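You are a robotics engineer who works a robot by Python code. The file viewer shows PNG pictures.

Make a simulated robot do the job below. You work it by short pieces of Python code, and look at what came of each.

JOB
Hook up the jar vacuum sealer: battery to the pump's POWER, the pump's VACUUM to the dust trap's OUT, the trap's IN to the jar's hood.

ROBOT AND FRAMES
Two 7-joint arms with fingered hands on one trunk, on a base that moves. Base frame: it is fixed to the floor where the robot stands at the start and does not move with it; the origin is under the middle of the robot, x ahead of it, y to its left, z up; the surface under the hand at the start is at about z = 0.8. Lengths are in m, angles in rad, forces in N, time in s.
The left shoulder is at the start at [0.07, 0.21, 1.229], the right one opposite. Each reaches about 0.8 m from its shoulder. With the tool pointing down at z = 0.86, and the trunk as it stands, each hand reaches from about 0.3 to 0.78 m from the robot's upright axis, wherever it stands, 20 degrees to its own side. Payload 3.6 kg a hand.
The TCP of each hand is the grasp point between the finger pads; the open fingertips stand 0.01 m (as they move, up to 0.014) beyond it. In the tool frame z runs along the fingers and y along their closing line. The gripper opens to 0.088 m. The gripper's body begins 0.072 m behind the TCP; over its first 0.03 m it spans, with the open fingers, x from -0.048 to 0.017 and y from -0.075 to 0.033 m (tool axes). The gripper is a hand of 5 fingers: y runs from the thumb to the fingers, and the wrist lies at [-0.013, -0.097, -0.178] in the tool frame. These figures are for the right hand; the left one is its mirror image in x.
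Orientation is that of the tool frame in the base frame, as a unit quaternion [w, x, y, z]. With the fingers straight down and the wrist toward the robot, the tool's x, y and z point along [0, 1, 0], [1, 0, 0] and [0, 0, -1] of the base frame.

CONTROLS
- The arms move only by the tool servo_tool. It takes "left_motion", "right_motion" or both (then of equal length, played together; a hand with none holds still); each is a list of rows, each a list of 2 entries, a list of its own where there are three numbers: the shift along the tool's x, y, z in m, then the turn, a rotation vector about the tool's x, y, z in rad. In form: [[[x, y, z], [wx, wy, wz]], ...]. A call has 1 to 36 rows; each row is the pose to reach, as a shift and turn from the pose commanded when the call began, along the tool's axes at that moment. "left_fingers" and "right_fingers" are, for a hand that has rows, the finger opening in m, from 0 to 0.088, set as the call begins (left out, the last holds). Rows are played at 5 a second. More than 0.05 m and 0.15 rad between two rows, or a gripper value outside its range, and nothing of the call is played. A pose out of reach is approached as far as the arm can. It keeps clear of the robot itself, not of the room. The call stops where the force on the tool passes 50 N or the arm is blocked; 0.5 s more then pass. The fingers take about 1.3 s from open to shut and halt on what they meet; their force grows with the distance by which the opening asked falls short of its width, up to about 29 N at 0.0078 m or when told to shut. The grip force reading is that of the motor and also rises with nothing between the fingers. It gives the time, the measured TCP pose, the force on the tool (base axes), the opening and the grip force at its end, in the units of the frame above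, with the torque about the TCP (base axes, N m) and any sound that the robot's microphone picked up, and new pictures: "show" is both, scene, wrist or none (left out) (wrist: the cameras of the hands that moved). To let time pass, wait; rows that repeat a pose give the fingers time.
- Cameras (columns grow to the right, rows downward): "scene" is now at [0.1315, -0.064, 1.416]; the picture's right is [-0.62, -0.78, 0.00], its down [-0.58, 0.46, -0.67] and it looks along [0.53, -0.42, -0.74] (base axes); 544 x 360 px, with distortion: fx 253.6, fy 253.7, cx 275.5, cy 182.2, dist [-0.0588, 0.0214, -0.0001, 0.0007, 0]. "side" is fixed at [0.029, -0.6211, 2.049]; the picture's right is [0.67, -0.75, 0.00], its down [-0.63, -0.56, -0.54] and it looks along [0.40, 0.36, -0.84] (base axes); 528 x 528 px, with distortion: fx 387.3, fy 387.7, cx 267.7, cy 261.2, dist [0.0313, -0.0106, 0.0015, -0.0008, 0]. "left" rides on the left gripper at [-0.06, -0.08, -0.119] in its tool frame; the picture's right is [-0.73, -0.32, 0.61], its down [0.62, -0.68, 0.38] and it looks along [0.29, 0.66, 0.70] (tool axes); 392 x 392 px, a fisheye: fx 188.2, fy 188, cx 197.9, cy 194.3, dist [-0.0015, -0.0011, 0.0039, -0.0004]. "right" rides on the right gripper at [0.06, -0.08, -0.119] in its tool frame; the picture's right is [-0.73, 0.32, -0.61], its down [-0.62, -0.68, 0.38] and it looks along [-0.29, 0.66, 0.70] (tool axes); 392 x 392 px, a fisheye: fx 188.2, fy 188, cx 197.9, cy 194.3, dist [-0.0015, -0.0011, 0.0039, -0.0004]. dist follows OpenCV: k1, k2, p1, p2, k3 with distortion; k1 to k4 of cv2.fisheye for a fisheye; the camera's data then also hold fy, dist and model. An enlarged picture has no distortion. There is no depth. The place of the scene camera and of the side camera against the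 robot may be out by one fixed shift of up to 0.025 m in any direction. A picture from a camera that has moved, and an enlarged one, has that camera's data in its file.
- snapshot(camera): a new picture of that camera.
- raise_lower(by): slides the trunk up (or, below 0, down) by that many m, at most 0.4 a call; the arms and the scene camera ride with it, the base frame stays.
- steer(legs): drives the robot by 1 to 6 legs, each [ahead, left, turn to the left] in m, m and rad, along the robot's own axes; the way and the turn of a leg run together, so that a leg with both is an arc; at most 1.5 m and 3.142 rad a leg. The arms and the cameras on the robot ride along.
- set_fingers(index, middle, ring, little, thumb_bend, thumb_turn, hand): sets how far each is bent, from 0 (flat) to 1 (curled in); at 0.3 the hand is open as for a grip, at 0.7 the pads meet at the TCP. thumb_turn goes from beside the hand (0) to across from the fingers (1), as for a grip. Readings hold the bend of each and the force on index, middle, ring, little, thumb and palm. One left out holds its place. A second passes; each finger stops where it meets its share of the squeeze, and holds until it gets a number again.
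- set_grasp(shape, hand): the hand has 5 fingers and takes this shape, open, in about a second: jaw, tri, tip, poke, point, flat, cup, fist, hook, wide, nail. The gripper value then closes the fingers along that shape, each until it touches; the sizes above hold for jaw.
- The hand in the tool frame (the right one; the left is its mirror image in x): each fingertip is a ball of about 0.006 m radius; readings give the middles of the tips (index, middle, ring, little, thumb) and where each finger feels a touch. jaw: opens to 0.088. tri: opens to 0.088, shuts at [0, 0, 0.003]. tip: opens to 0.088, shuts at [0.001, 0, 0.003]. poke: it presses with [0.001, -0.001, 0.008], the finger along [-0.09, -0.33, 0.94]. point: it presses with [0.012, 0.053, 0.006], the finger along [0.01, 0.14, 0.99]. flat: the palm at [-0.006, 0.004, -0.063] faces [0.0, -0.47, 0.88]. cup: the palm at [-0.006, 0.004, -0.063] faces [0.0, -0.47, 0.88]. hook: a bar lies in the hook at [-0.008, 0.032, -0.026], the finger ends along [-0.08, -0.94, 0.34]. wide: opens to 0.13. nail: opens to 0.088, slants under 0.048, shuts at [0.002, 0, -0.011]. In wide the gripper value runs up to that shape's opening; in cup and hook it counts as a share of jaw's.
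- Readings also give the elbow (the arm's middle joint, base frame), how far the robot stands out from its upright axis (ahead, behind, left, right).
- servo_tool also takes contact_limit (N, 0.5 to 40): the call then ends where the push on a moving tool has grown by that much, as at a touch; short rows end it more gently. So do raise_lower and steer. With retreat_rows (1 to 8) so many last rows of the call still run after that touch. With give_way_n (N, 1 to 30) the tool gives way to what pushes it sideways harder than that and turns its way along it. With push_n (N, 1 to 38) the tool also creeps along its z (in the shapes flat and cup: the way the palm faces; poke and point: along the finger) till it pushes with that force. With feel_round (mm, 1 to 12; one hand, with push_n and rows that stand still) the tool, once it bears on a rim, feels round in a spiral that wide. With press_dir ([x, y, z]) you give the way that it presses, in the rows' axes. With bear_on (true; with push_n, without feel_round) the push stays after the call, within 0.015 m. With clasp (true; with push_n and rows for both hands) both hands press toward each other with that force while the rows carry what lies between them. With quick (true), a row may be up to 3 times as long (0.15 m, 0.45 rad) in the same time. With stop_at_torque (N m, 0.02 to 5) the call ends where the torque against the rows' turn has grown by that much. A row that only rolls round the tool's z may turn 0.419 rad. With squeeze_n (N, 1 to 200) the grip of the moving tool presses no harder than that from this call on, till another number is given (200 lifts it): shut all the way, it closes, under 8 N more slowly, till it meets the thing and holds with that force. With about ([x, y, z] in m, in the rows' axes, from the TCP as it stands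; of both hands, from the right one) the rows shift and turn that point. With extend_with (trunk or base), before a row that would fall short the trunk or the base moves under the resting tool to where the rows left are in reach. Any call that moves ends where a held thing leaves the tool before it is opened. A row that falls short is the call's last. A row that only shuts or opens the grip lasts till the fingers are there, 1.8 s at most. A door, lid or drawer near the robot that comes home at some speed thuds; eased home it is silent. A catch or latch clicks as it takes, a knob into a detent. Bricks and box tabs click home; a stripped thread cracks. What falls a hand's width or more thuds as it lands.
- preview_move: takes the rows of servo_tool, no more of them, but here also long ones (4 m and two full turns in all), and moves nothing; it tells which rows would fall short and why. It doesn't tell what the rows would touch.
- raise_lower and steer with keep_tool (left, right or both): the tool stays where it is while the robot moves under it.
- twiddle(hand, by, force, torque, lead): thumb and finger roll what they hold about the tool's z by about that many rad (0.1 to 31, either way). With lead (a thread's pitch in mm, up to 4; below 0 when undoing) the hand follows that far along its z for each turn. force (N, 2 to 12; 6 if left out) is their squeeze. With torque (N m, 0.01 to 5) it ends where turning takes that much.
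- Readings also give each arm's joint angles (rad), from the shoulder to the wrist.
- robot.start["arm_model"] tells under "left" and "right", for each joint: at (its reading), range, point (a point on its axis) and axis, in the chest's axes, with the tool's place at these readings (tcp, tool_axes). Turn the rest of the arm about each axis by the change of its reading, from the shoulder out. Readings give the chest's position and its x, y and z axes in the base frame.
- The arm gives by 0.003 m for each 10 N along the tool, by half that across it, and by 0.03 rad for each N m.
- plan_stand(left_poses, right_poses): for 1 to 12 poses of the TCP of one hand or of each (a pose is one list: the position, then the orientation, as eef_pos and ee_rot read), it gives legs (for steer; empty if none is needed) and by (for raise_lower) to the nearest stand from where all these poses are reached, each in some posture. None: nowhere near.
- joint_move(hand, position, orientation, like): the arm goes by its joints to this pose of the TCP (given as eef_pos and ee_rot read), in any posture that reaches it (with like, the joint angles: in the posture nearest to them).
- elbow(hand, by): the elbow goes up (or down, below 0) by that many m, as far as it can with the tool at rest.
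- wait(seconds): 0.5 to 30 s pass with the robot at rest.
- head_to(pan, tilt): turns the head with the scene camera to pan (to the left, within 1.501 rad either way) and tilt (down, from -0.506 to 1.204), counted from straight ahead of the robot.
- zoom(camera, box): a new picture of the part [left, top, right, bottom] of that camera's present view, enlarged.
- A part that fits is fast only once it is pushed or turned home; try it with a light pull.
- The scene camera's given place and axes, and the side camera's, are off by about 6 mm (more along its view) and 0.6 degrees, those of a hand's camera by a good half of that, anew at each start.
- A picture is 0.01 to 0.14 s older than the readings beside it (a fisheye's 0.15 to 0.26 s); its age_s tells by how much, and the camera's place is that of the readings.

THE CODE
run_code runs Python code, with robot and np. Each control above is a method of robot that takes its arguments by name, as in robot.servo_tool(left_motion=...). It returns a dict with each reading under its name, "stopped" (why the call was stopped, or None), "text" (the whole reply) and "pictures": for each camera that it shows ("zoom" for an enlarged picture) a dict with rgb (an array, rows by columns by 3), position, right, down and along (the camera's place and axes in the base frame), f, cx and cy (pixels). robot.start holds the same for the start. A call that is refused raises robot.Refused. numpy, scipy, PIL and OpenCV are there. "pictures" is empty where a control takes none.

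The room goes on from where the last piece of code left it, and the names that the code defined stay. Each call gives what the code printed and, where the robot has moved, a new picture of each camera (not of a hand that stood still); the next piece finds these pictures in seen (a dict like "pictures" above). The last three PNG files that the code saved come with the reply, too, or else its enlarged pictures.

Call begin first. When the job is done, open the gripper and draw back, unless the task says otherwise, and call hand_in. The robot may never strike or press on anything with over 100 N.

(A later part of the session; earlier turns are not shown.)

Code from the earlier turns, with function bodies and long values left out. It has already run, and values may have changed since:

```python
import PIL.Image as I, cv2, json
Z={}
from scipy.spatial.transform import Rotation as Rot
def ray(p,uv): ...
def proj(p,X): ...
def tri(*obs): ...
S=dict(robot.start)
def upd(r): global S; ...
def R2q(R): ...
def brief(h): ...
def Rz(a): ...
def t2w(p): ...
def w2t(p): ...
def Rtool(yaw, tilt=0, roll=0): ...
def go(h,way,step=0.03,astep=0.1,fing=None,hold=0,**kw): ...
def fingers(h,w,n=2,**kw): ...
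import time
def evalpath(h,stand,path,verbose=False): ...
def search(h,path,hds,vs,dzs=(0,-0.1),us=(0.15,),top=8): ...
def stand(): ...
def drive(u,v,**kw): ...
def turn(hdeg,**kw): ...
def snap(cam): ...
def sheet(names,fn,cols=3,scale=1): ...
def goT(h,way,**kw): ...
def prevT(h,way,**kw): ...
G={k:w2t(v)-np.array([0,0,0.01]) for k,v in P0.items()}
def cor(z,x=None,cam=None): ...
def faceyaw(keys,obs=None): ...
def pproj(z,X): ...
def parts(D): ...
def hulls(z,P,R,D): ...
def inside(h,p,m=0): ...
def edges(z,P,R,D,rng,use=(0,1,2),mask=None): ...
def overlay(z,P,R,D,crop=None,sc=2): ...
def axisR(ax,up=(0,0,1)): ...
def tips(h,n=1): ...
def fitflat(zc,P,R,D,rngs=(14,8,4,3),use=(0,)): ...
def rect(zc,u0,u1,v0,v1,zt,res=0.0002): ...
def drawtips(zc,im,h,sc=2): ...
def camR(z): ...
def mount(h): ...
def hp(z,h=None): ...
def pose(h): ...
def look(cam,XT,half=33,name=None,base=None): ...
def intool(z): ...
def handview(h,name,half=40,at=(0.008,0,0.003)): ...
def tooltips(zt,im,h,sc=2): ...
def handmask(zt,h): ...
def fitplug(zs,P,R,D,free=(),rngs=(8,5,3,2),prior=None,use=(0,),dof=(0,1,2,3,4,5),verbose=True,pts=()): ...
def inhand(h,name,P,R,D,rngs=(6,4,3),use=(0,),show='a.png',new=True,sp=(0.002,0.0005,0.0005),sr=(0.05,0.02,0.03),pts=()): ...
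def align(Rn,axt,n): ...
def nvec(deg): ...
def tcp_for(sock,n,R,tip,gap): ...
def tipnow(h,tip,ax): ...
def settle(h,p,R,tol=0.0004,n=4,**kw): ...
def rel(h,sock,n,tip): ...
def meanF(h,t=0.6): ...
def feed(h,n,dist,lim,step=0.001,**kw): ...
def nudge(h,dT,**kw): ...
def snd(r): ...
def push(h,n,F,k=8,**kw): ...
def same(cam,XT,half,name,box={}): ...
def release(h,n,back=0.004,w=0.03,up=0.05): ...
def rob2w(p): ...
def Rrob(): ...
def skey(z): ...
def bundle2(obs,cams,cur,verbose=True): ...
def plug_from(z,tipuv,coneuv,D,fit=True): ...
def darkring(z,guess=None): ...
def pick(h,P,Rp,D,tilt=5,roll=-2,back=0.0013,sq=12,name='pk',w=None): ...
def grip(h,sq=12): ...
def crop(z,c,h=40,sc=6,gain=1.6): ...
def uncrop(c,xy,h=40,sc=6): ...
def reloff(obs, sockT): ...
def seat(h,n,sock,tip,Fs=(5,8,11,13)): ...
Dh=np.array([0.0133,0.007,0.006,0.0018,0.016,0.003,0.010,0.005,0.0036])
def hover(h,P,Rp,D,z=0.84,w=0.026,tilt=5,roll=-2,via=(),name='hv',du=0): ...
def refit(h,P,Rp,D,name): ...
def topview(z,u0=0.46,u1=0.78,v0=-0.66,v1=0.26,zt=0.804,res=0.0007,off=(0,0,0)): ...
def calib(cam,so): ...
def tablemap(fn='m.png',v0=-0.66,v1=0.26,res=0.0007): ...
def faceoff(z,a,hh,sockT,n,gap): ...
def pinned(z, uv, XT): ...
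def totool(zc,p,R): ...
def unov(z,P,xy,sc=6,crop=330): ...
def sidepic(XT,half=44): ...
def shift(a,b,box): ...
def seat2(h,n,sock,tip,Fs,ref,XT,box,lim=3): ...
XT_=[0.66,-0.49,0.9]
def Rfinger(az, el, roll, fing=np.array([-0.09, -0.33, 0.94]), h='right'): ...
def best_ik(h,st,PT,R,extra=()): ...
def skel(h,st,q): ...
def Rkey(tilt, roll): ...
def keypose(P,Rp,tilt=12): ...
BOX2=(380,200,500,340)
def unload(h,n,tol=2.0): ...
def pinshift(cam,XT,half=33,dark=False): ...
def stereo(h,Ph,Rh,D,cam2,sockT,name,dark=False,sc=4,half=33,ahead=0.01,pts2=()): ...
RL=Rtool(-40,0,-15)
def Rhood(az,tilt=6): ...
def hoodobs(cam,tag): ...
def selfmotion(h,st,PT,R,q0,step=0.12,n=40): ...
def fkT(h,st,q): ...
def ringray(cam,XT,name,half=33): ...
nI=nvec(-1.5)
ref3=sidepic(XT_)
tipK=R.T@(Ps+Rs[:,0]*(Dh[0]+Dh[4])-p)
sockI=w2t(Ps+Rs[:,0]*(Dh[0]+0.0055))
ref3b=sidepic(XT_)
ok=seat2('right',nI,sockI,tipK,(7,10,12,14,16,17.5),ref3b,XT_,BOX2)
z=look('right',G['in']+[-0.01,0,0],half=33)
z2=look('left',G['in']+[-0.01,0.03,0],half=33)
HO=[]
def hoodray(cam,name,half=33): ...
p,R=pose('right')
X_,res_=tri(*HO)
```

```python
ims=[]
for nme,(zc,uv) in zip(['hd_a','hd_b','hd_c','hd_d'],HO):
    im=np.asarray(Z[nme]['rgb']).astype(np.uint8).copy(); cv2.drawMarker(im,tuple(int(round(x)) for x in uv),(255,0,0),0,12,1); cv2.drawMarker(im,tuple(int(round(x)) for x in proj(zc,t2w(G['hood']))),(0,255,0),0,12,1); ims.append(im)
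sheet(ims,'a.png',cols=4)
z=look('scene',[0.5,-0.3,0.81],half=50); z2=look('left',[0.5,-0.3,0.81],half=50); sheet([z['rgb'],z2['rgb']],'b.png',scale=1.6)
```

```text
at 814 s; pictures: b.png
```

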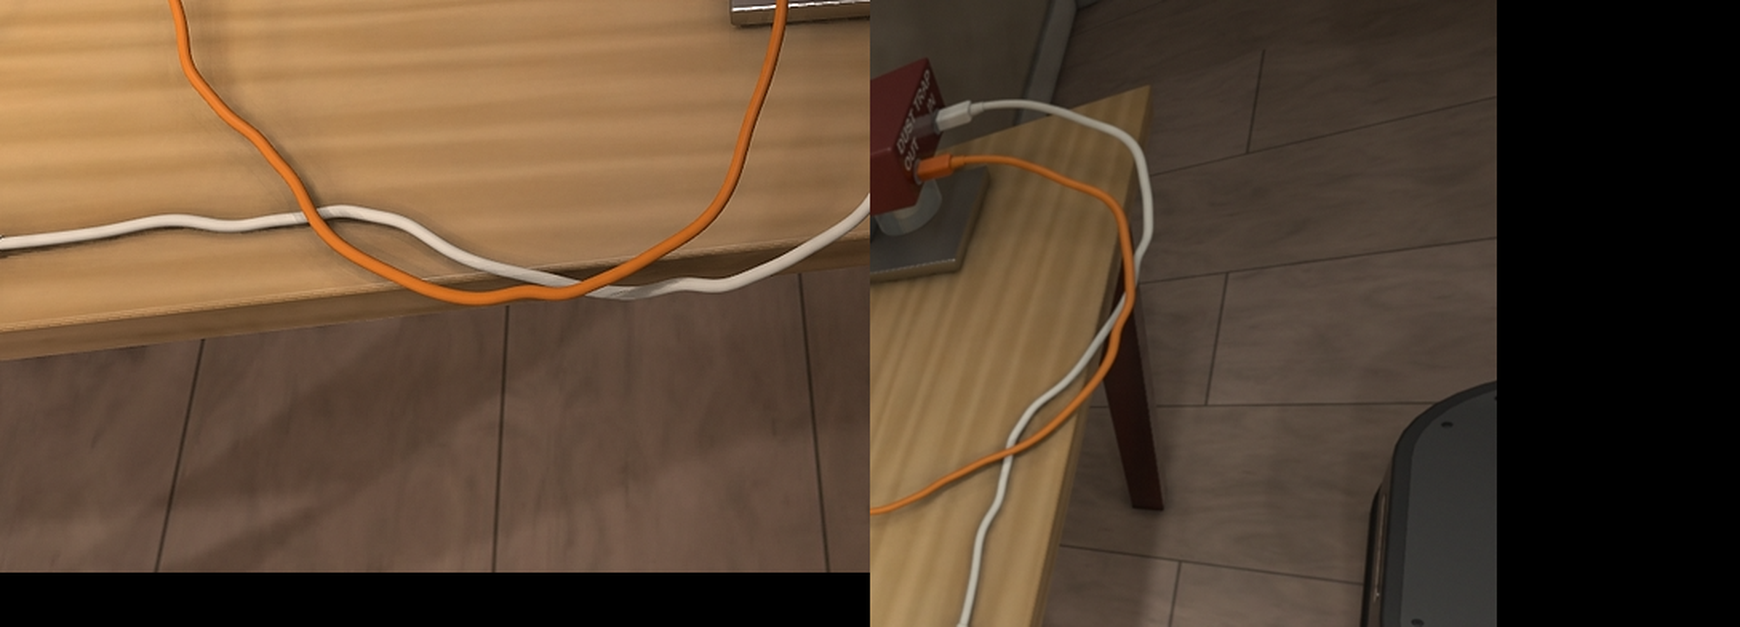

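```python
sheet(ims,'hood.png',cols=4)
```

```text
at 814 s; pictures: none, as the robot has not moved
```

View hood.png

```text
The path hood.png is not an absolute path, it should start with `/`. Maybe you meant /hood.png?
```

```python
sheet(ims,'a.png',cols=2); import os; print(os.getcwd())
```

```text
/workdir/runs/start0
at 814 s; pictures: a.png
```

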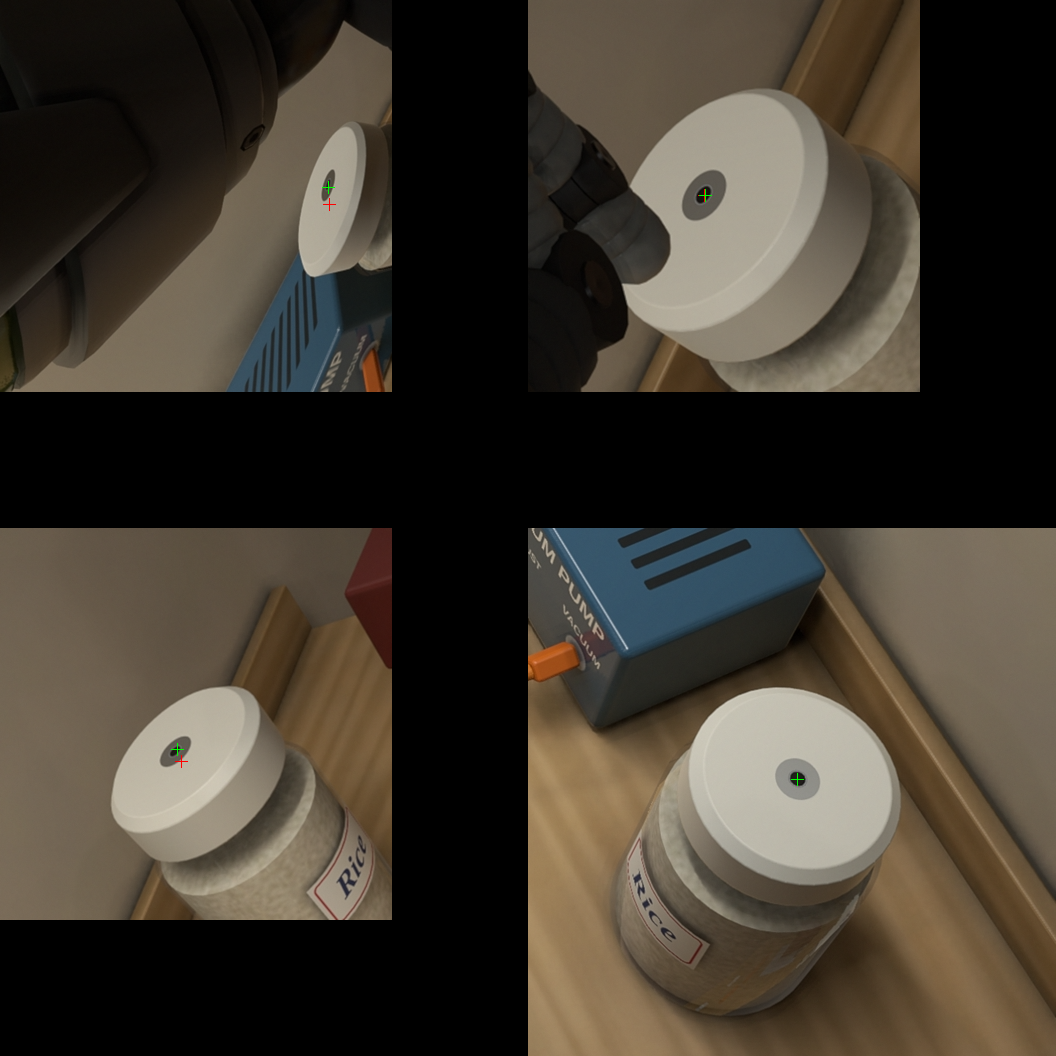

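```python
def slerpR(Ra,Rb,s): return Ra@Rot.from_rotvec(Rot.from_matrix(Ra.T@Rb).as_rotvec()*s).as_matrix()
def hoodpath(az):
    Rg=Rtool(0,7,-2); R1=Rtool(20,7,-2); Rh_=Rhood(az,8)
    return [([0.533,-0.056,0.811],Rg),([0.48,-0.07,0.84],Rtool(10,7,-2)),([0.42,-0.12,0.87],R1),([0.43,-0.16,0.98],slerpR(R1,Rh_,0.25)),([0.5,-0.2,1.05],slerpR(R1,Rh_,0.5)),([0.6,-0.24,1.08],slerpR(R1,Rh_,0.75)),([0.75,-0.282,1.07],Rh_),([0.75,-0.282,1.01],Rh_)]
t0=time.time()
for az in(-30,-50):
    print(az); search('right',hoodpath(az),hds=(0,-15),vs=(0.0,0.12,0.24),dzs=(0,),us=(0.06,0.12),top=5)
print(time.time()-t0)
```

```text
-30
0.32 (0.06, 0.24, -15, 0) (array([ 0.8 ,  0.82, -1.32,  1.67,  0.59, -0.71,  0.88]), array([ 1.28,  0.57, -1.69,  0.59,  0.65,  0.44, -0.56]))
0.2 (0.06, 0.24, 0, 0) (array([ 0.1 ,  0.98, -0.54,  1.86,  0.53, -0.78,  0.76]), array([ 0.81,  1.03, -0.93,  1.02,  0.15,  0.25, -0.4 ]))
0.16 (0.12, 0.24, -15, 0) (array([ 0.55,  0.93, -1.13,  1.88,  0.47, -0.77,  0.89]), array([ 1.19,  0.86, -1.54,  1.09,  0.88,  0.28, -0.93]))
0.09 (0.06, 0.12, -15, 0) (array([ 0.57,  0.51, -1.08,  1.73,  0.32, -1.02,  0.89]), array([ 0.96,  0.57, -1.05,  1.11,  0.05, -0.05, -0.48]))
0.08 (0.12, 0.24, 0, 0) (array([-0.01,  1.19, -0.65,  2.04,  0.33, -0.7 ,  1.11]), array([ 0.24,  0.91, -0.06,  1.33, -1.18,  0.32,  0.58]))
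-50
0.29 (0.06, 0.24, -15, 0) (array([ 0.8 ,  0.82, -1.32,  1.67,  0.59, -0.71,  0.88]), array([ 0.96,  0.49, -0.84,  0.85, -0.37, -0.15, -0.19]))
0.17 (0.06, 0.24, 0, 0) (array([ 0.1 ,  0.98, -0.54,  1.86,  0.53, -0.78,  0.76]), array([ 0.55,  0.8 , -0.37,  1.2 , -0.07, -0.25, -0.54]))
0.13 (0.12, 0.24, -15, 0) (array([ 0.55,  0.93, -1.13,  1.88,  0.47, -0.77,  0.89]), array([ 0.76,  0.68, -0.76,  1.25, -0.23, -0.3 , -0.3 ]))
0.09 (0.06, 0.12, -15, 0) (array([ 0.57,  0.51, -1.08,  1.73,  0.32, -1.02,  0.89]), array([ 1.05,  0.5 , -1.25,  1.16, -0.43, -0.57,  0.15]))
0.06 (0.06, 0.0, -15, 0) (array([ 0.45,  0.16, -1.01,  1.63,  0.06, -1.18,  0.86]), array([ 1.22,  0.33, -1.6 ,  1.23, -0.32, -0.9 ,  0.31]))
3.1739320755004883
at 814 s; pictures: none, as the robot has not moved
```

```python
res=[]
for az in(-55,-70,-85):
  for u_ in(0.0,0.06,0.12):
    for hd in(0,-15,15):
      for v_ in(0.12,0.2,0.3):
        st_=(u_,v_,hd,0.0); m,qs=evalpath('right',st_,hoodpath(az))
        if m>0: res.append((round(m,2),az,st_,np.round(qs[0],2),np.round(qs[-1],2),round(max(q[5] for q in qs),2)))
res.sort(key=lambda x:-min(x[0],-x[5]))
for x in res[:12]: print(x)
```

```text
(0.28, -70, (0.12, 0.3, -15, 0.0), array([ 0.76,  1.06, -1.36,  1.79,  0.61, -0.57,  0.88]), array([ 0.98,  0.64, -1.06,  1.03, -0.45, -0.61,  0.15]), np.float64(-0.37))
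(0.25, -70, (0.06, 0.3, -15, 0.0), array([ 0.99,  0.91, -1.56,  1.57,  0.76, -0.51,  0.84]), array([ 1.21,  0.27, -1.2 ,  0.28, -0.79, -0.33,  0.57]), np.float64(-0.33))
(0.24, -55, (0.0, 0.2, 0, 0.0), array([ 0.56,  0.93, -1.01,  1.68,  0.52, -0.77,  0.94]), array([ 0.84,  0.63, -0.63,  0.92, -0.46, -0.34, -0.14]), np.float64(-0.34))
(0.3, -55, (0.12, 0.3, -15, 0.0), array([ 0.76,  1.06, -1.36,  1.79,  0.61, -0.57,  0.88]), array([ 0.86,  0.7 , -0.83,  1.06, -0.37, -0.24, -0.09]), np.float64(-0.24))
(0.23, -55, (0.0, 0.12, -15, 0.0), array([ 0.75,  0.42, -1.18,  1.47,  0.43, -0.91,  0.87]), array([ 1.19,  0.16, -1.33,  0.54, -0.58, -0.43,  0.4 ]), np.float64(-0.43))
(0.21, -70, (0.0, 0.2, 0, 0.0), array([ 0.56,  0.93, -1.01,  1.68,  0.52, -0.77,  0.94]), array([ 1.02,  0.57, -0.97,  0.78, -0.51, -0.67,  0.17]), np.float64(-0.42))
(0.2, -55, (0.06, 0.2, -15, 0.0), array([ 0.7 ,  0.73, -1.2 ,  1.71,  0.49, -0.83,  0.89]), array([ 1.  ,  0.49, -1.06,  0.98, -0.48, -0.43,  0.08]), np.float64(-0.43))
(0.19, -70, (0.06, 0.2, -15, 0.0), array([ 0.7 ,  0.73, -1.2 ,  1.71,  0.49, -0.83,  0.89]), array([ 1.14,  0.38, -1.32,  0.84, -0.4 , -0.75,  0.26]), np.float64(-0.58))
(0.18, -70, (0.06, 0.3, 15, 0.0), array([-0.92,  1.27,  0.23,  1.86,  0.48, -0.39,  1.09]), array([ 0.19,  0.94,  0.07,  1.2 , -0.41, -0.52, -0.16]), np.float64(-0.39))
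(0.17, -85, (0.12, 0.3, -15, 0.0), array([ 0.76,  1.06, -1.36,  1.79,  0.61, -0.57,  0.88]), array([ 1.1 ,  0.49, -1.21,  0.84, -0.39, -0.88,  0.23]), np.float64(-0.37))
(0.12, -55, (0.12, 0.3, 15, 0.0), array([-1.04,  0.95,  0.43,  2.01,  0.61, -0.48,  0.69]), array([-0.17,  0.78,  0.58,  1.45,  0.48, -0.28, -1.22]), np.float64(-0.28))
(0.12, -70, (0.12, 0.3, 15, 0.0), array([-1.04,  0.95,  0.43,  2.01,  0.61, -0.48,  0.69]), array([-0.05,  0.74,  0.47,  1.49, -0.27, -0.53, -0.54]), np.float64(-0.48))
at 814 s; pictures: none, as the robot has not moved
```

```python
print({k:S[k] for k in S if 'out' in k or 'ahead' in k})
r=go('left',[(rob2w([0.36,0.33,1.2]),Rz(np.radians(-40))@Rrob())],step=0.025); brief('left'); print(S['left_joint angles'])
st=stand(); pr_=rob2w([0.42,-0.28,1.10]); Rr_=Rz(np.radians(15))@Rrob(); print(best_ik('right',st,w2t(pr_),Rr_,[[0.8,1.4,-1.3,2.1,0.7,-1.0,0.9]]))
r=upd(robot.joint_move(hand='right',position=pr_.tolist(),orientation=list(map(float,R2q(Rr_))),like=[1.3,1.3,-1.3,2.1,1.1,-1.3,0.8])); brief('right'); print(S['right_joint angles'])
print({k:S[k] for k in S if 'out' in k or 'ahead' in k})
```

```text
{'stands out': [0.466, 0.267, 0.595, 0.58], "right joints allow a turn about the tool's z of": [0.524, -1.571], "left joints allow a turn about the tool's z of": [0.175, -2.793], 'left hand out of reach, approached as far as the arm can': 'row 3 (row 3: joint 2, 3 at its end (1 is at the shoulder); short by 0.008 m and 0.0 rad)'}
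left T [ 0.4348 -0.1035  1.1996] F [-1.1, -0.2, 0.6] M [0.02, 0.02, 0.03] w 0.0 g 0.1 stop None
[0.951, 1.833, -0.545, 2.204, 2.072, -1.176, -0.209]
(0.15012082167854812, array([ 1.2745,  1.5136, -1.1187,  2.3631,  1.2992, -1.1604,  0.6469]))
right T [ 0.4993 -0.7144  1.1011] F [-0.7, 0.5, -0.1] M [-0.02, 0.02, -0.04] w 0.0324 g 0.1 stop None
[1.241, 1.504, -1.075, 2.36, 1.299, -1.169, 0.648]
{'stands out': [0.475, 0.267, 0.582, 0.582], "right joints allow a turn about the tool's z of": [0.524, -1.571], "left joints allow a turn about the tool's z of": [1.047, -2.094], 'left hand out of reach, approached as far as the arm can': 'row 3 (row 3: joint 2, 3 at its end (1 is at the shoulder); short by 0.008 m and 0.0 rad)'}
at 818 s; pictures: scene, right, left, side
```

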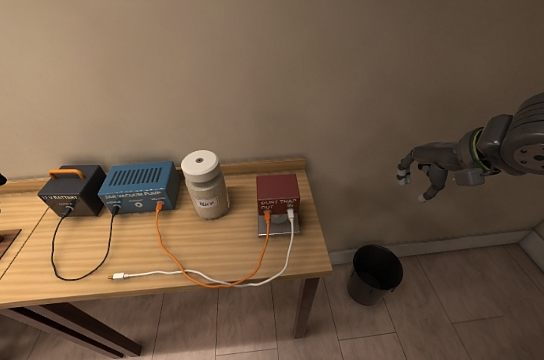

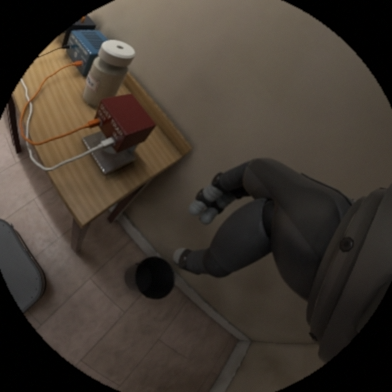

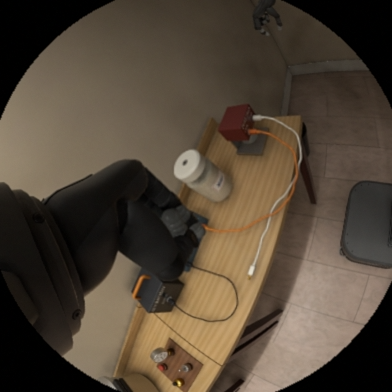

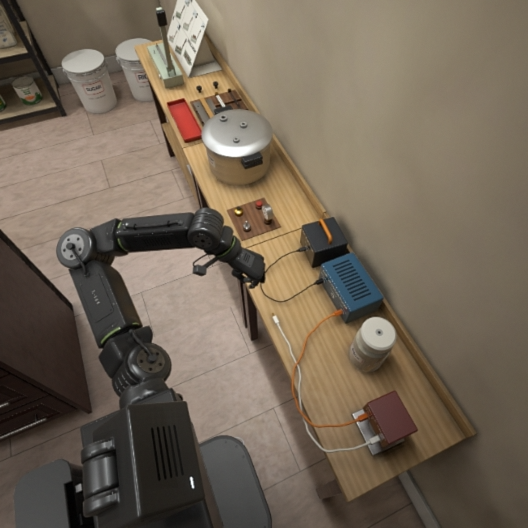

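```python
drive(0.10,0.25); turn(-15); upd(robot.head_to(pan=-0.45,tilt=0.8)); print(stand()); upd(robot.wait(seconds=0.6))
z=look('side',[0.533,-0.055,0.8065],half=33,name='wl_s'); z2=look('right',[0.533,-0.055,0.8065],half=33,name='wl_r'); sheet(['wl_s','wl_r'],'a.png')
brief('right'); print(S['right_joint angles'])
```

```text
stand (np.float64(0.1036), np.float64(0.2555), np.float64(0.48), 0.01) None
stand (np.float64(0.1051), np.float64(0.256), np.float64(-15.45), 0.01) None
(np.float64(0.105), np.float64(0.2559), np.float64(-15.45), 0.01)
right T [ 0.4345 -0.1253  1.0993] F [-1.1, 0.8, -0.5] M [0.01, 0.04, -0.02] w 0.0324 g 0.1 stop None
[1.239, 1.506, -1.075, 2.36, 1.299, -1.168, 0.648]
at 826 s; pictures: scene, right, left, side, a.png
```

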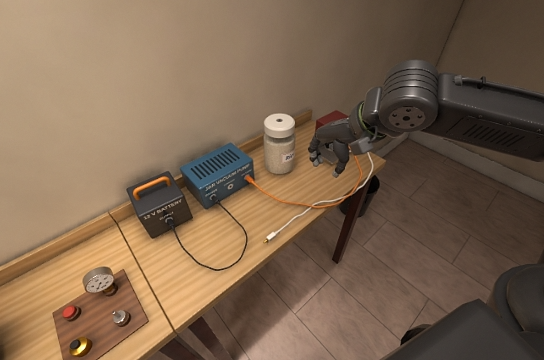

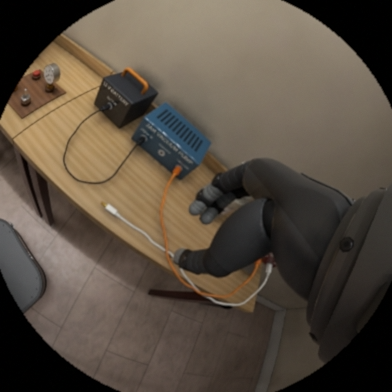

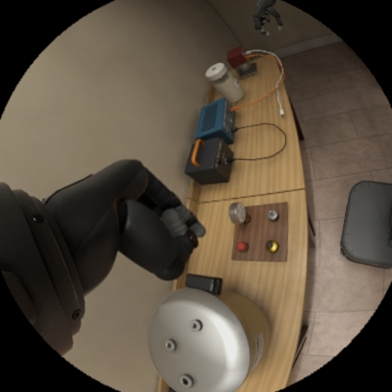

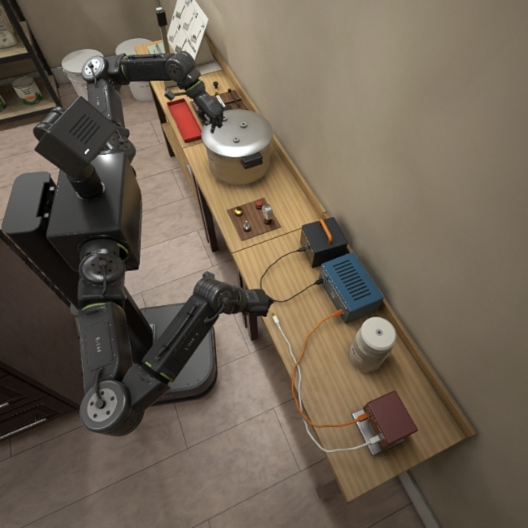

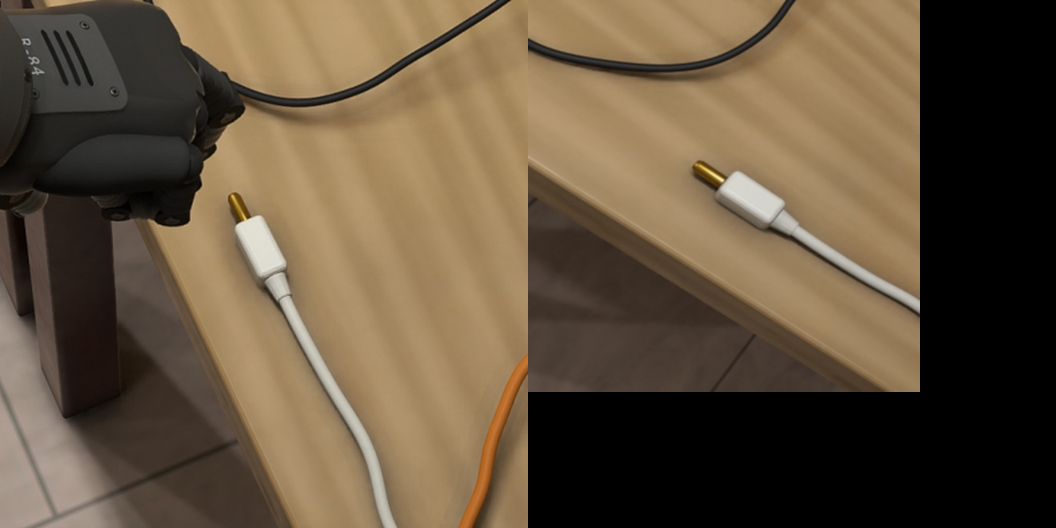

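```python
Pa,Ra=plug_from(Z['wl_s'],(232,194),(285,298),Dh); Pb2,Rb2=plug_from(Z['wl_r'],(695-528,165),(795-528,231),Dh)
HO=[HO[1],HO[3]]
r=prevT('right',[([0.533,-0.056,0.86],Rtool(0,7,-2))]+hoodpath(-68))
r=prevT('right',[([0.60,-0.25,1.12],Rtool(0,7,-2)),([0.533,-0.056,0.95],Rtool(0,7,-2))])
```

```text
len 0.0532 P [ 0.5321 -0.0569  0.8065] dir 91.4
len 0.0533 P [ 0.5319 -0.0576  0.8065] dir 93.4
every row is in reach
right fingertips at the last pose, as now bent (base frame): [[0.583, -0.575, 1.004], [0.583, -0.577, 1.018], [0.558, -0.528, 1.039], [0.557, -0.524, 1.048], [0.538, -0.574, 1.011]]
every row is in reach
right fingertips at the last pose, as now bent (base frame): [[0.483, -0.278, 0.949], [0.477, -0.291, 0.948], [0.442, -0.296, 0.995], [0.437, -0.304, 0.998], [0.44, -0.265, 0.947]]
at 826 s; pictures: scene, side
```

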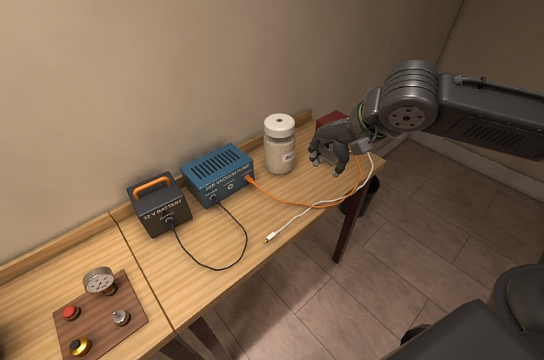

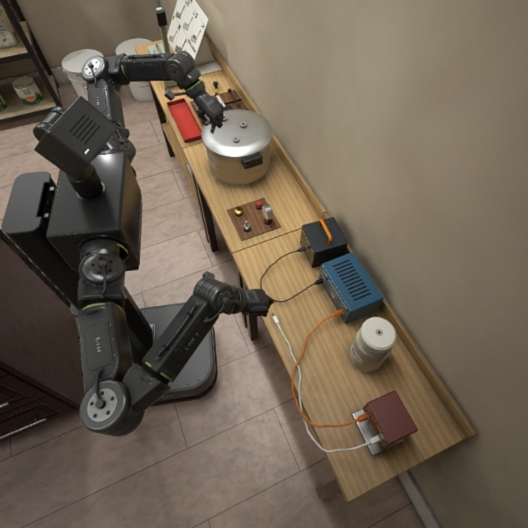

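```python
r=goT('right',[([0.52,-0.06,0.92],Rtool(2,7,-2))],step=0.02,fing=0.027)
Pl,Rl=hover('right',Pa,Ra,Dh,z=0.845,w=0.027,tilt=7,name='wl1'); print(S['right_joint angles'])
```

```text
right T [ 0.5207 -0.0589  0.9206] F [0.3, 0.1, 0.6] M [0.0, -0.01, 0.02] w 0.0287 g 0.1 stop None
right T [ 0.5316 -0.0586  0.8451] F [0.3, 0.2, -0.2] M [0.01, 0.0, 0.0] w 0.0287 g 0.1 stop None
n [45] med res 0.11
plug [ 0.5325 -0.0567  0.8065] 91.5
[0.801, 0.99, -1.332, 1.861, 0.609, -0.709, 0.892]
at 834 s; pictures: scene, right, side, h.png
```

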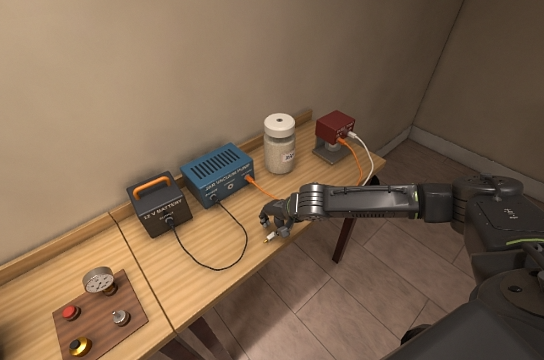

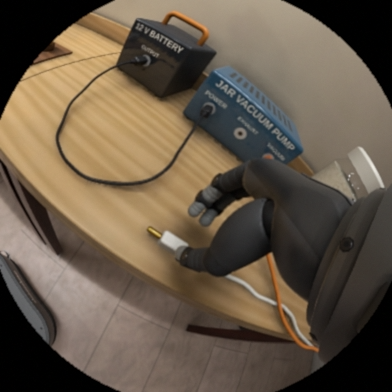

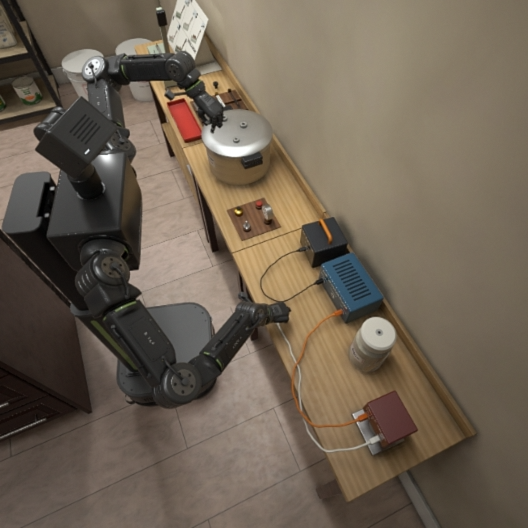

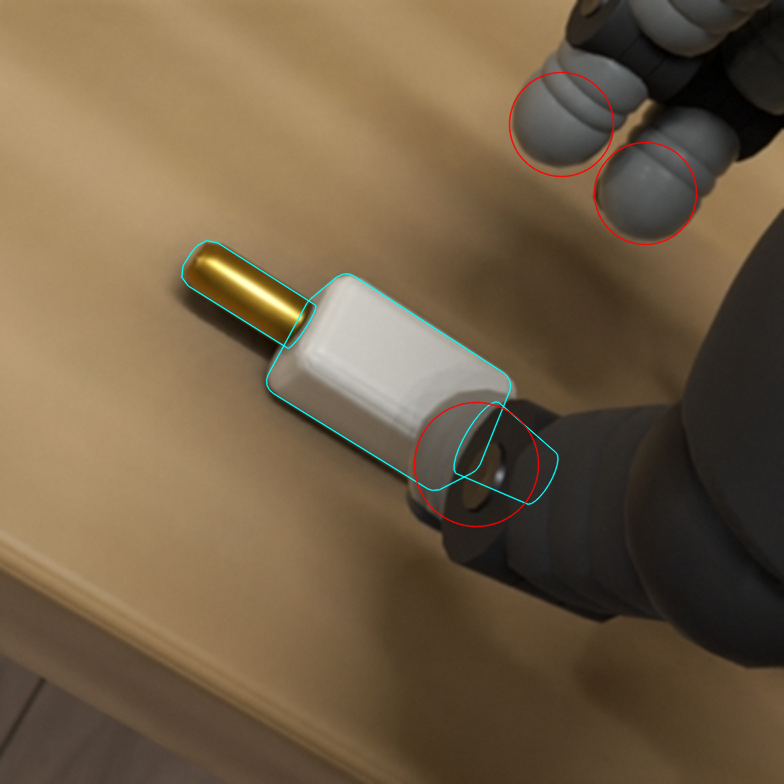

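```python
Pt,Rt=pick('right',Pl,Rl,Dh,tilt=7,back=0.0025,name='wlp'); print(S['right_fingertips'])
```

```text
right T [ 0.5336 -0.0586  0.8258] F [0.5, -0.3, 0.9] M [0.01, 0.0, -0.06] w 0.0287 g 0.1 stop None
[ 0.0004 -0.0002  0.0006]
right T [ 0.5323 -0.0597  0.8103] F [0.4, -0.6, 0.6] M [-0.03, 0.01, 0.03] w 0.0285 g 0.0 stop stopped in row 16 (right hand): the force on the tool changed by as much as was asked; the commanded pose now lies on the row's line, as far along as the tool got
[[ 0.5517 -0.0522  0.8092]
 [ 0.5525 -0.0658  0.8072]
 [ 0.5125 -0.0597  0.8077]] [0.0, 0.0, 0.1, 0.0, 0.1, 0.0]
[-0.3 -0.2  0.9]
n [82] med res 0.14
plug in tool [ 0.0031 -0.0004  0.0027] [ 0.9929 -0.0012  0.1191]
[[0.0067, 0.0196, 0.0025], [-0.007, 0.02, 0.0029], [-0.0206, -0.0051, -0.0459], [-0.0306, -0.0066, -0.052], [0.0002, -0.0198, 0.0021]]
at 840 s; pictures: scene, right, side, a.png
```

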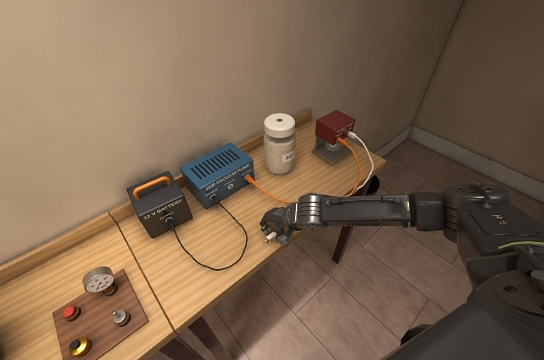

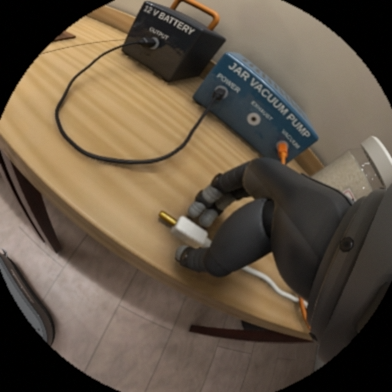

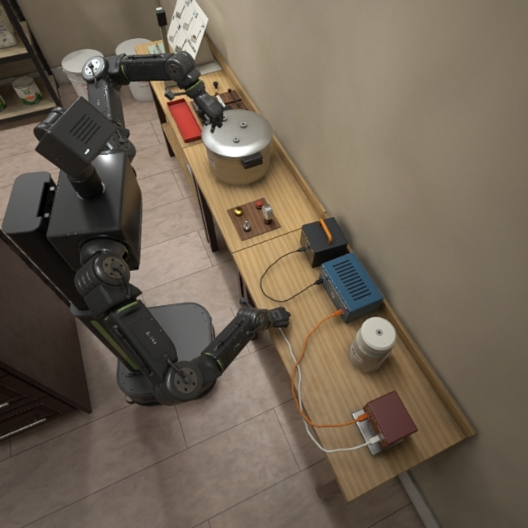

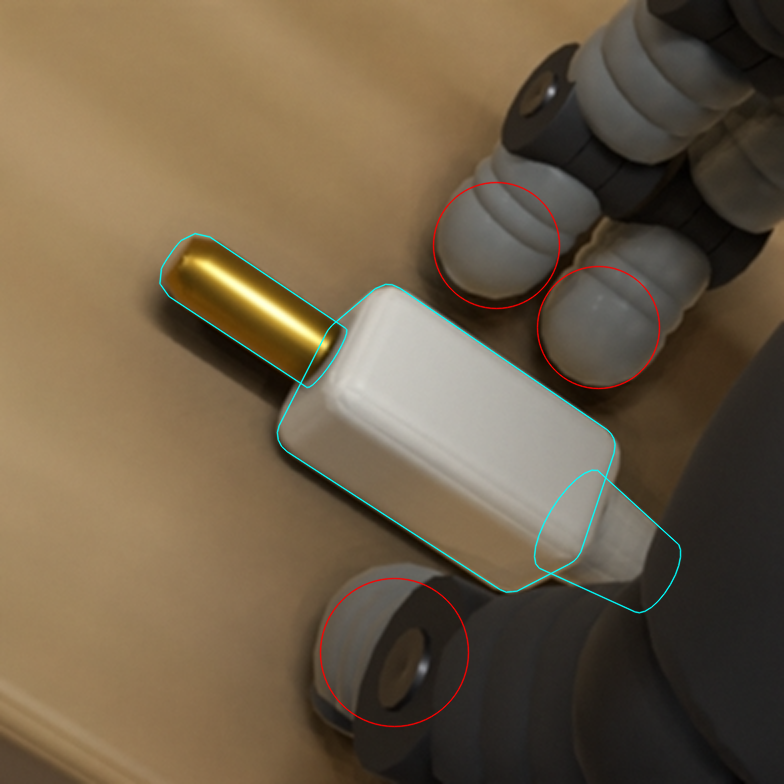

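```python
grip('right',14)
p,R=pose('right')
r=go('right',[(p+[0,0,0.015],R)],step=0.005,contact_limit=4); brief('right')
Ph,Rh=inhand('right','wlh',np.array([0.0028,-0.0005,0.003]),Rt,Dh,rngs=(12,8,5,3),sp=(0.003,0.001,0.001),sr=(0.08,0.05,0.05))
print(S['right_finger forces'])
```

```text
right T [ 0.5332 -0.0599  0.8089] F [0.1, 0.3, 1.6] M [-0.05, 0.03, -0.03] w 0.0098 g 13.9 stop None
[5.5, 9.0, 0.1, 0.0, 13.2, 0.0] [[0.0063, 0.0089, 0.0028], [-0.0059, 0.009, 0.0036], [-0.0212, -0.0052, -0.0547], [-0.0315, -0.0046, -0.0591], [-0.0005, -0.0115, 0.0016]]
right T [ 0.5326 -0.0596  0.8245] F [0.4, 0.2, -0.1] M [-0.02, 0.0, -0.03] w 0.0097 g 13.8 stop None
n [68] med res 0.28
in hand [ 0.0029 -0.0009  0.003 ] axis [0.9954 0.0091 0.0956] tip [ 0.032  -0.0006  0.0058] y0 -0.0013
[5.7, 7.5, 0.1, 0.0, 13.2, 0.0]
at 845 s; pictures: scene, right, side, a.png
```

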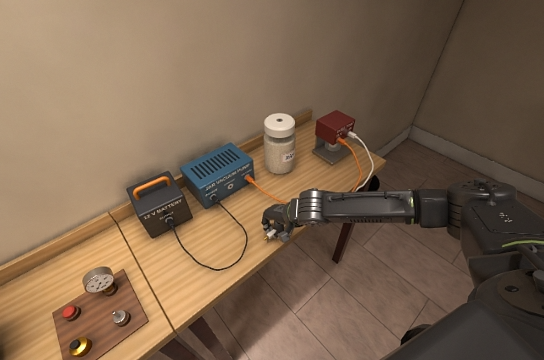

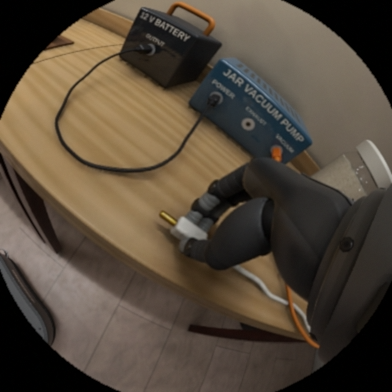

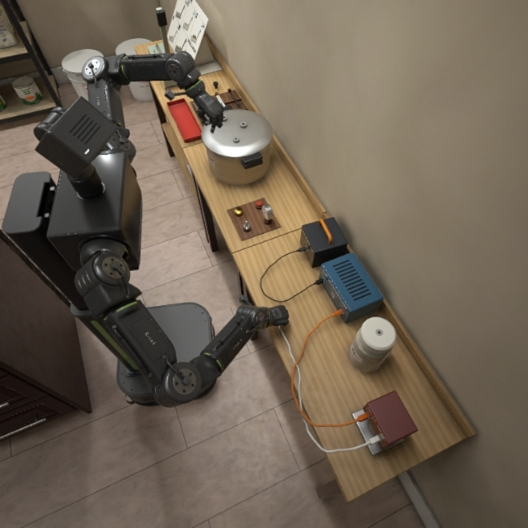

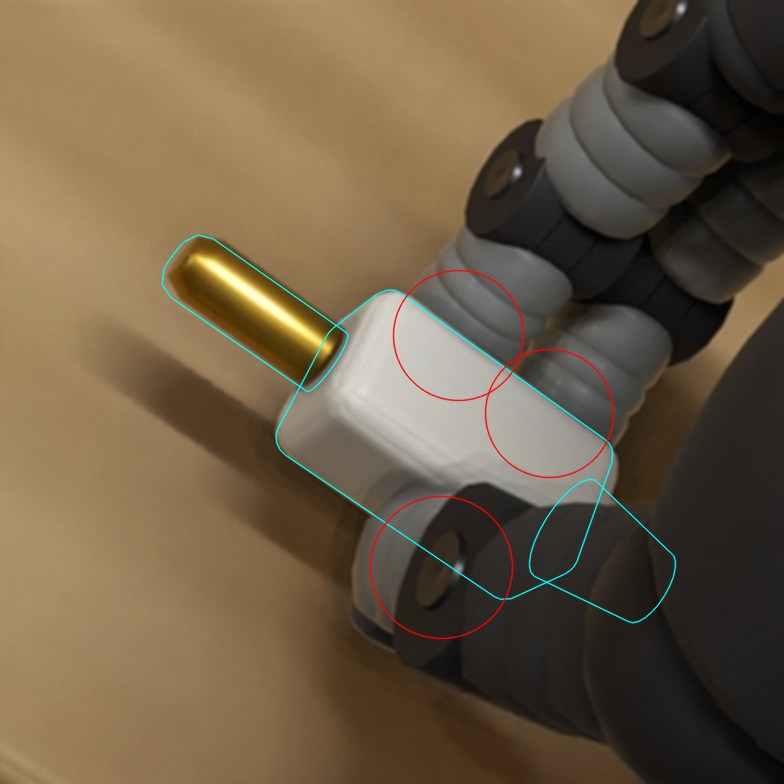

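```python
w1=[([0.47,-0.065,0.828],Rtool(8,7,-2)),([0.39,-0.10,0.84],Rtool(20,7,-2))]
r=prevT('right',w1)
r=goT('right',w1,step=0.008,contact_limit=4); print(S['right_joint angles'])
upd(robot.wait(seconds=0.6))
z=look('side',[0.47,-0.3,0.83],half=80); z2=look('scene',[0.47,-0.3,0.83],half=55); sheet([z['rgb'],z2['rgb']],'a.png',scale=1.4)
```

```text
every row is in reach
right fingertips at the last pose, as now bent (base frame): [[0.321, -0.249, 0.839], [0.32, -0.261, 0.837], [0.303, -0.282, 0.892], [0.301, -0.292, 0.895], [0.299, -0.254, 0.838]]
right T [ 0.3888 -0.1002  0.8402] F [-1.2, 0.7, -0.7] M [0.02, 0.0, 0.0] w 0.0104 g 13.8 stop None
[0.747, 1.412, -1.513, 2.073, 0.897, -0.309, 0.365]
at 853 s; pictures: scene, right, side, a.png
```

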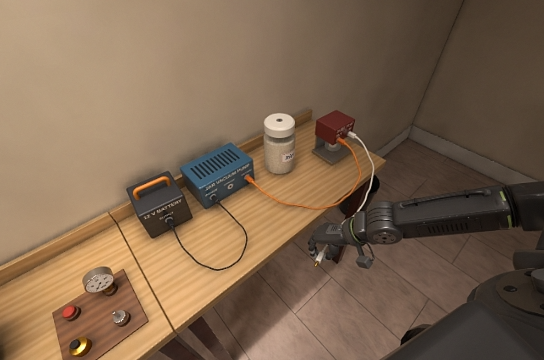

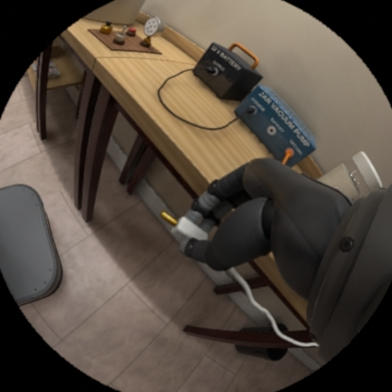

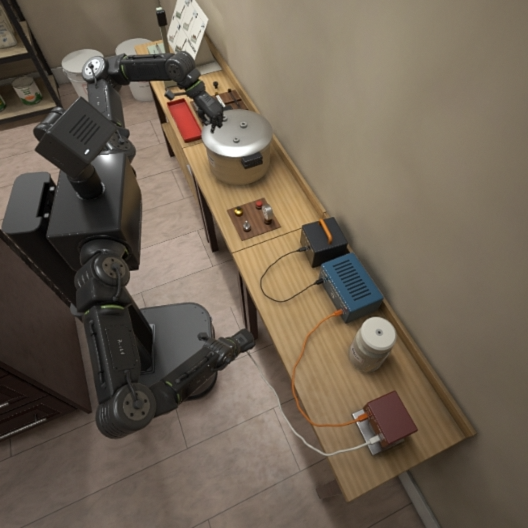

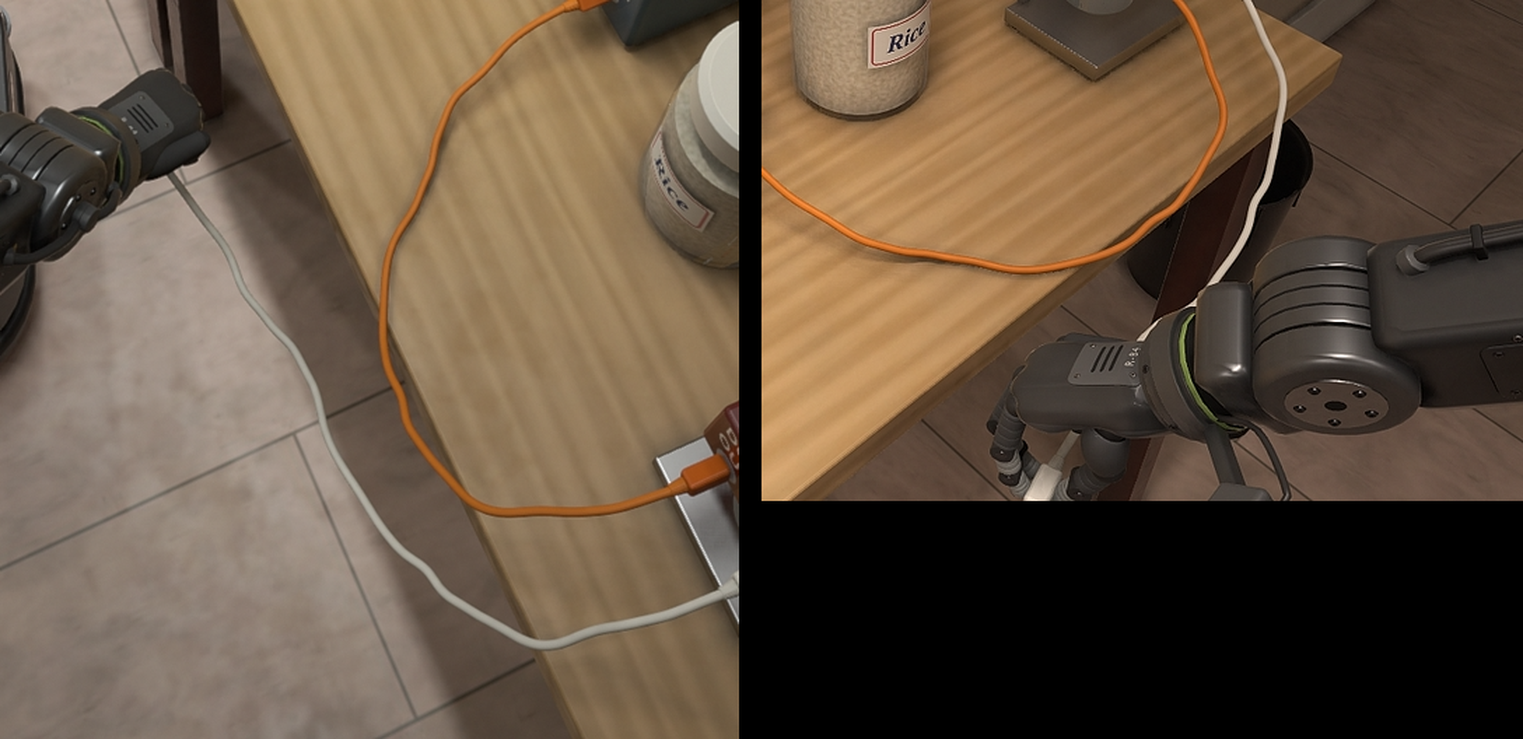

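```python
R1=Rtool(20,7,-2); RH=Rhood(-68,6)
w2=[([0.42,-0.16,0.97],slerpR(R1,RH,0.25)),([0.50,-0.22,1.04],slerpR(R1,RH,0.5))]
w3=[([0.60,-0.26,1.07],slerpR(R1,RH,0.75)),([0.68,-0.28,1.09],RH)]
r=prevT('right',w2+w3+[([0.75,-0.282,1.06],RH),([0.75,-0.282,1.005],RH)])
r=goT('right',w2,step=0.012,contact_limit=4); print(S['right_joint angles'],S['right_finger forces'])
```

```text
every row is in reach
right fingertips at the last pose, as now bent (base frame): [[0.57, -0.575, 0.998], [0.57, -0.577, 1.013], [0.561, -0.52, 1.032], [0.559, -0.517, 1.043], [0.549, -0.574, 1.006]]
right T [ 0.5003 -0.2199  1.0376] F [-0.5, -0.4, 1.4] M [0.02, -0.03, -0.01] w 0.01 g 13.8 stop None
[1.011, 1.429, -1.166, 2.199, 0.627, -0.929, 0.206] [5.8, 6.5, 0.0, 0.0, 12.4, 0.0]
at 864 s; pictures: scene, right, side
```

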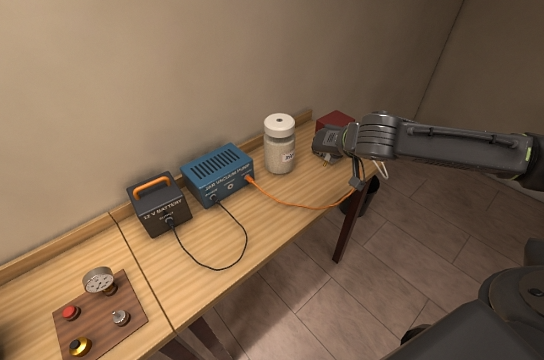

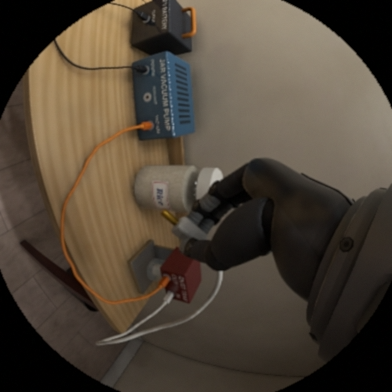

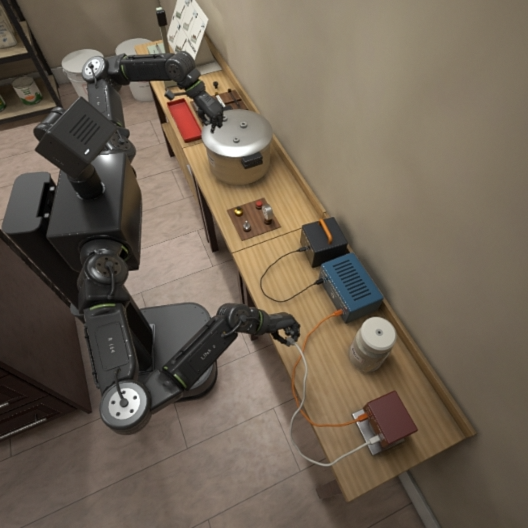

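```python
r=goT('right',w3,step=0.012,contact_limit=4); print(S['right_joint angles'],S['right_finger forces'],meanF('right'))
Ph1,Rh1=inhand('right','wlh2',Ph,Rh,Dh,rngs=(16,12,8,5,3),sp=(0.003,0.001,0.001),sr=(0.3,0.15,0.08))
hoodray('right','hd_e')
p,R=pose('right'); z=look('side',w2t(p),half=40,name='wlh2s'); z2=look('scene',w2t(p),half=30,name='wlh2c'); sheet(['hd_e','wlh2s','wlh2c'],'b.png')
```

```text
right T [ 0.6805 -0.2807  1.0926] F [-0.3, -0.1, -0.5] M [-0.01, -0.06, -0.02] w 0.0089 g 14.1 stop None
[1.115, 0.906, -1.283, 1.578, -0.229, -0.911, 0.096] [6.0, 6.9, 0.1, 0.0, 12.9, 0.0] [-0.2  0.4 -0.5]
n [62] med res 1.5
in hand [ 0.0024 -0.0007  0.003 ] axis [0.9946 0.014  0.1031] tip [ 0.0316 -0.0002  0.006 ] y0 -0.0014
hd_e [216.8 225.5] miss [-0.0002 -0.0001 -0.0007]
at 874 s; pictures: scene, right, side, a.png, b.png
```

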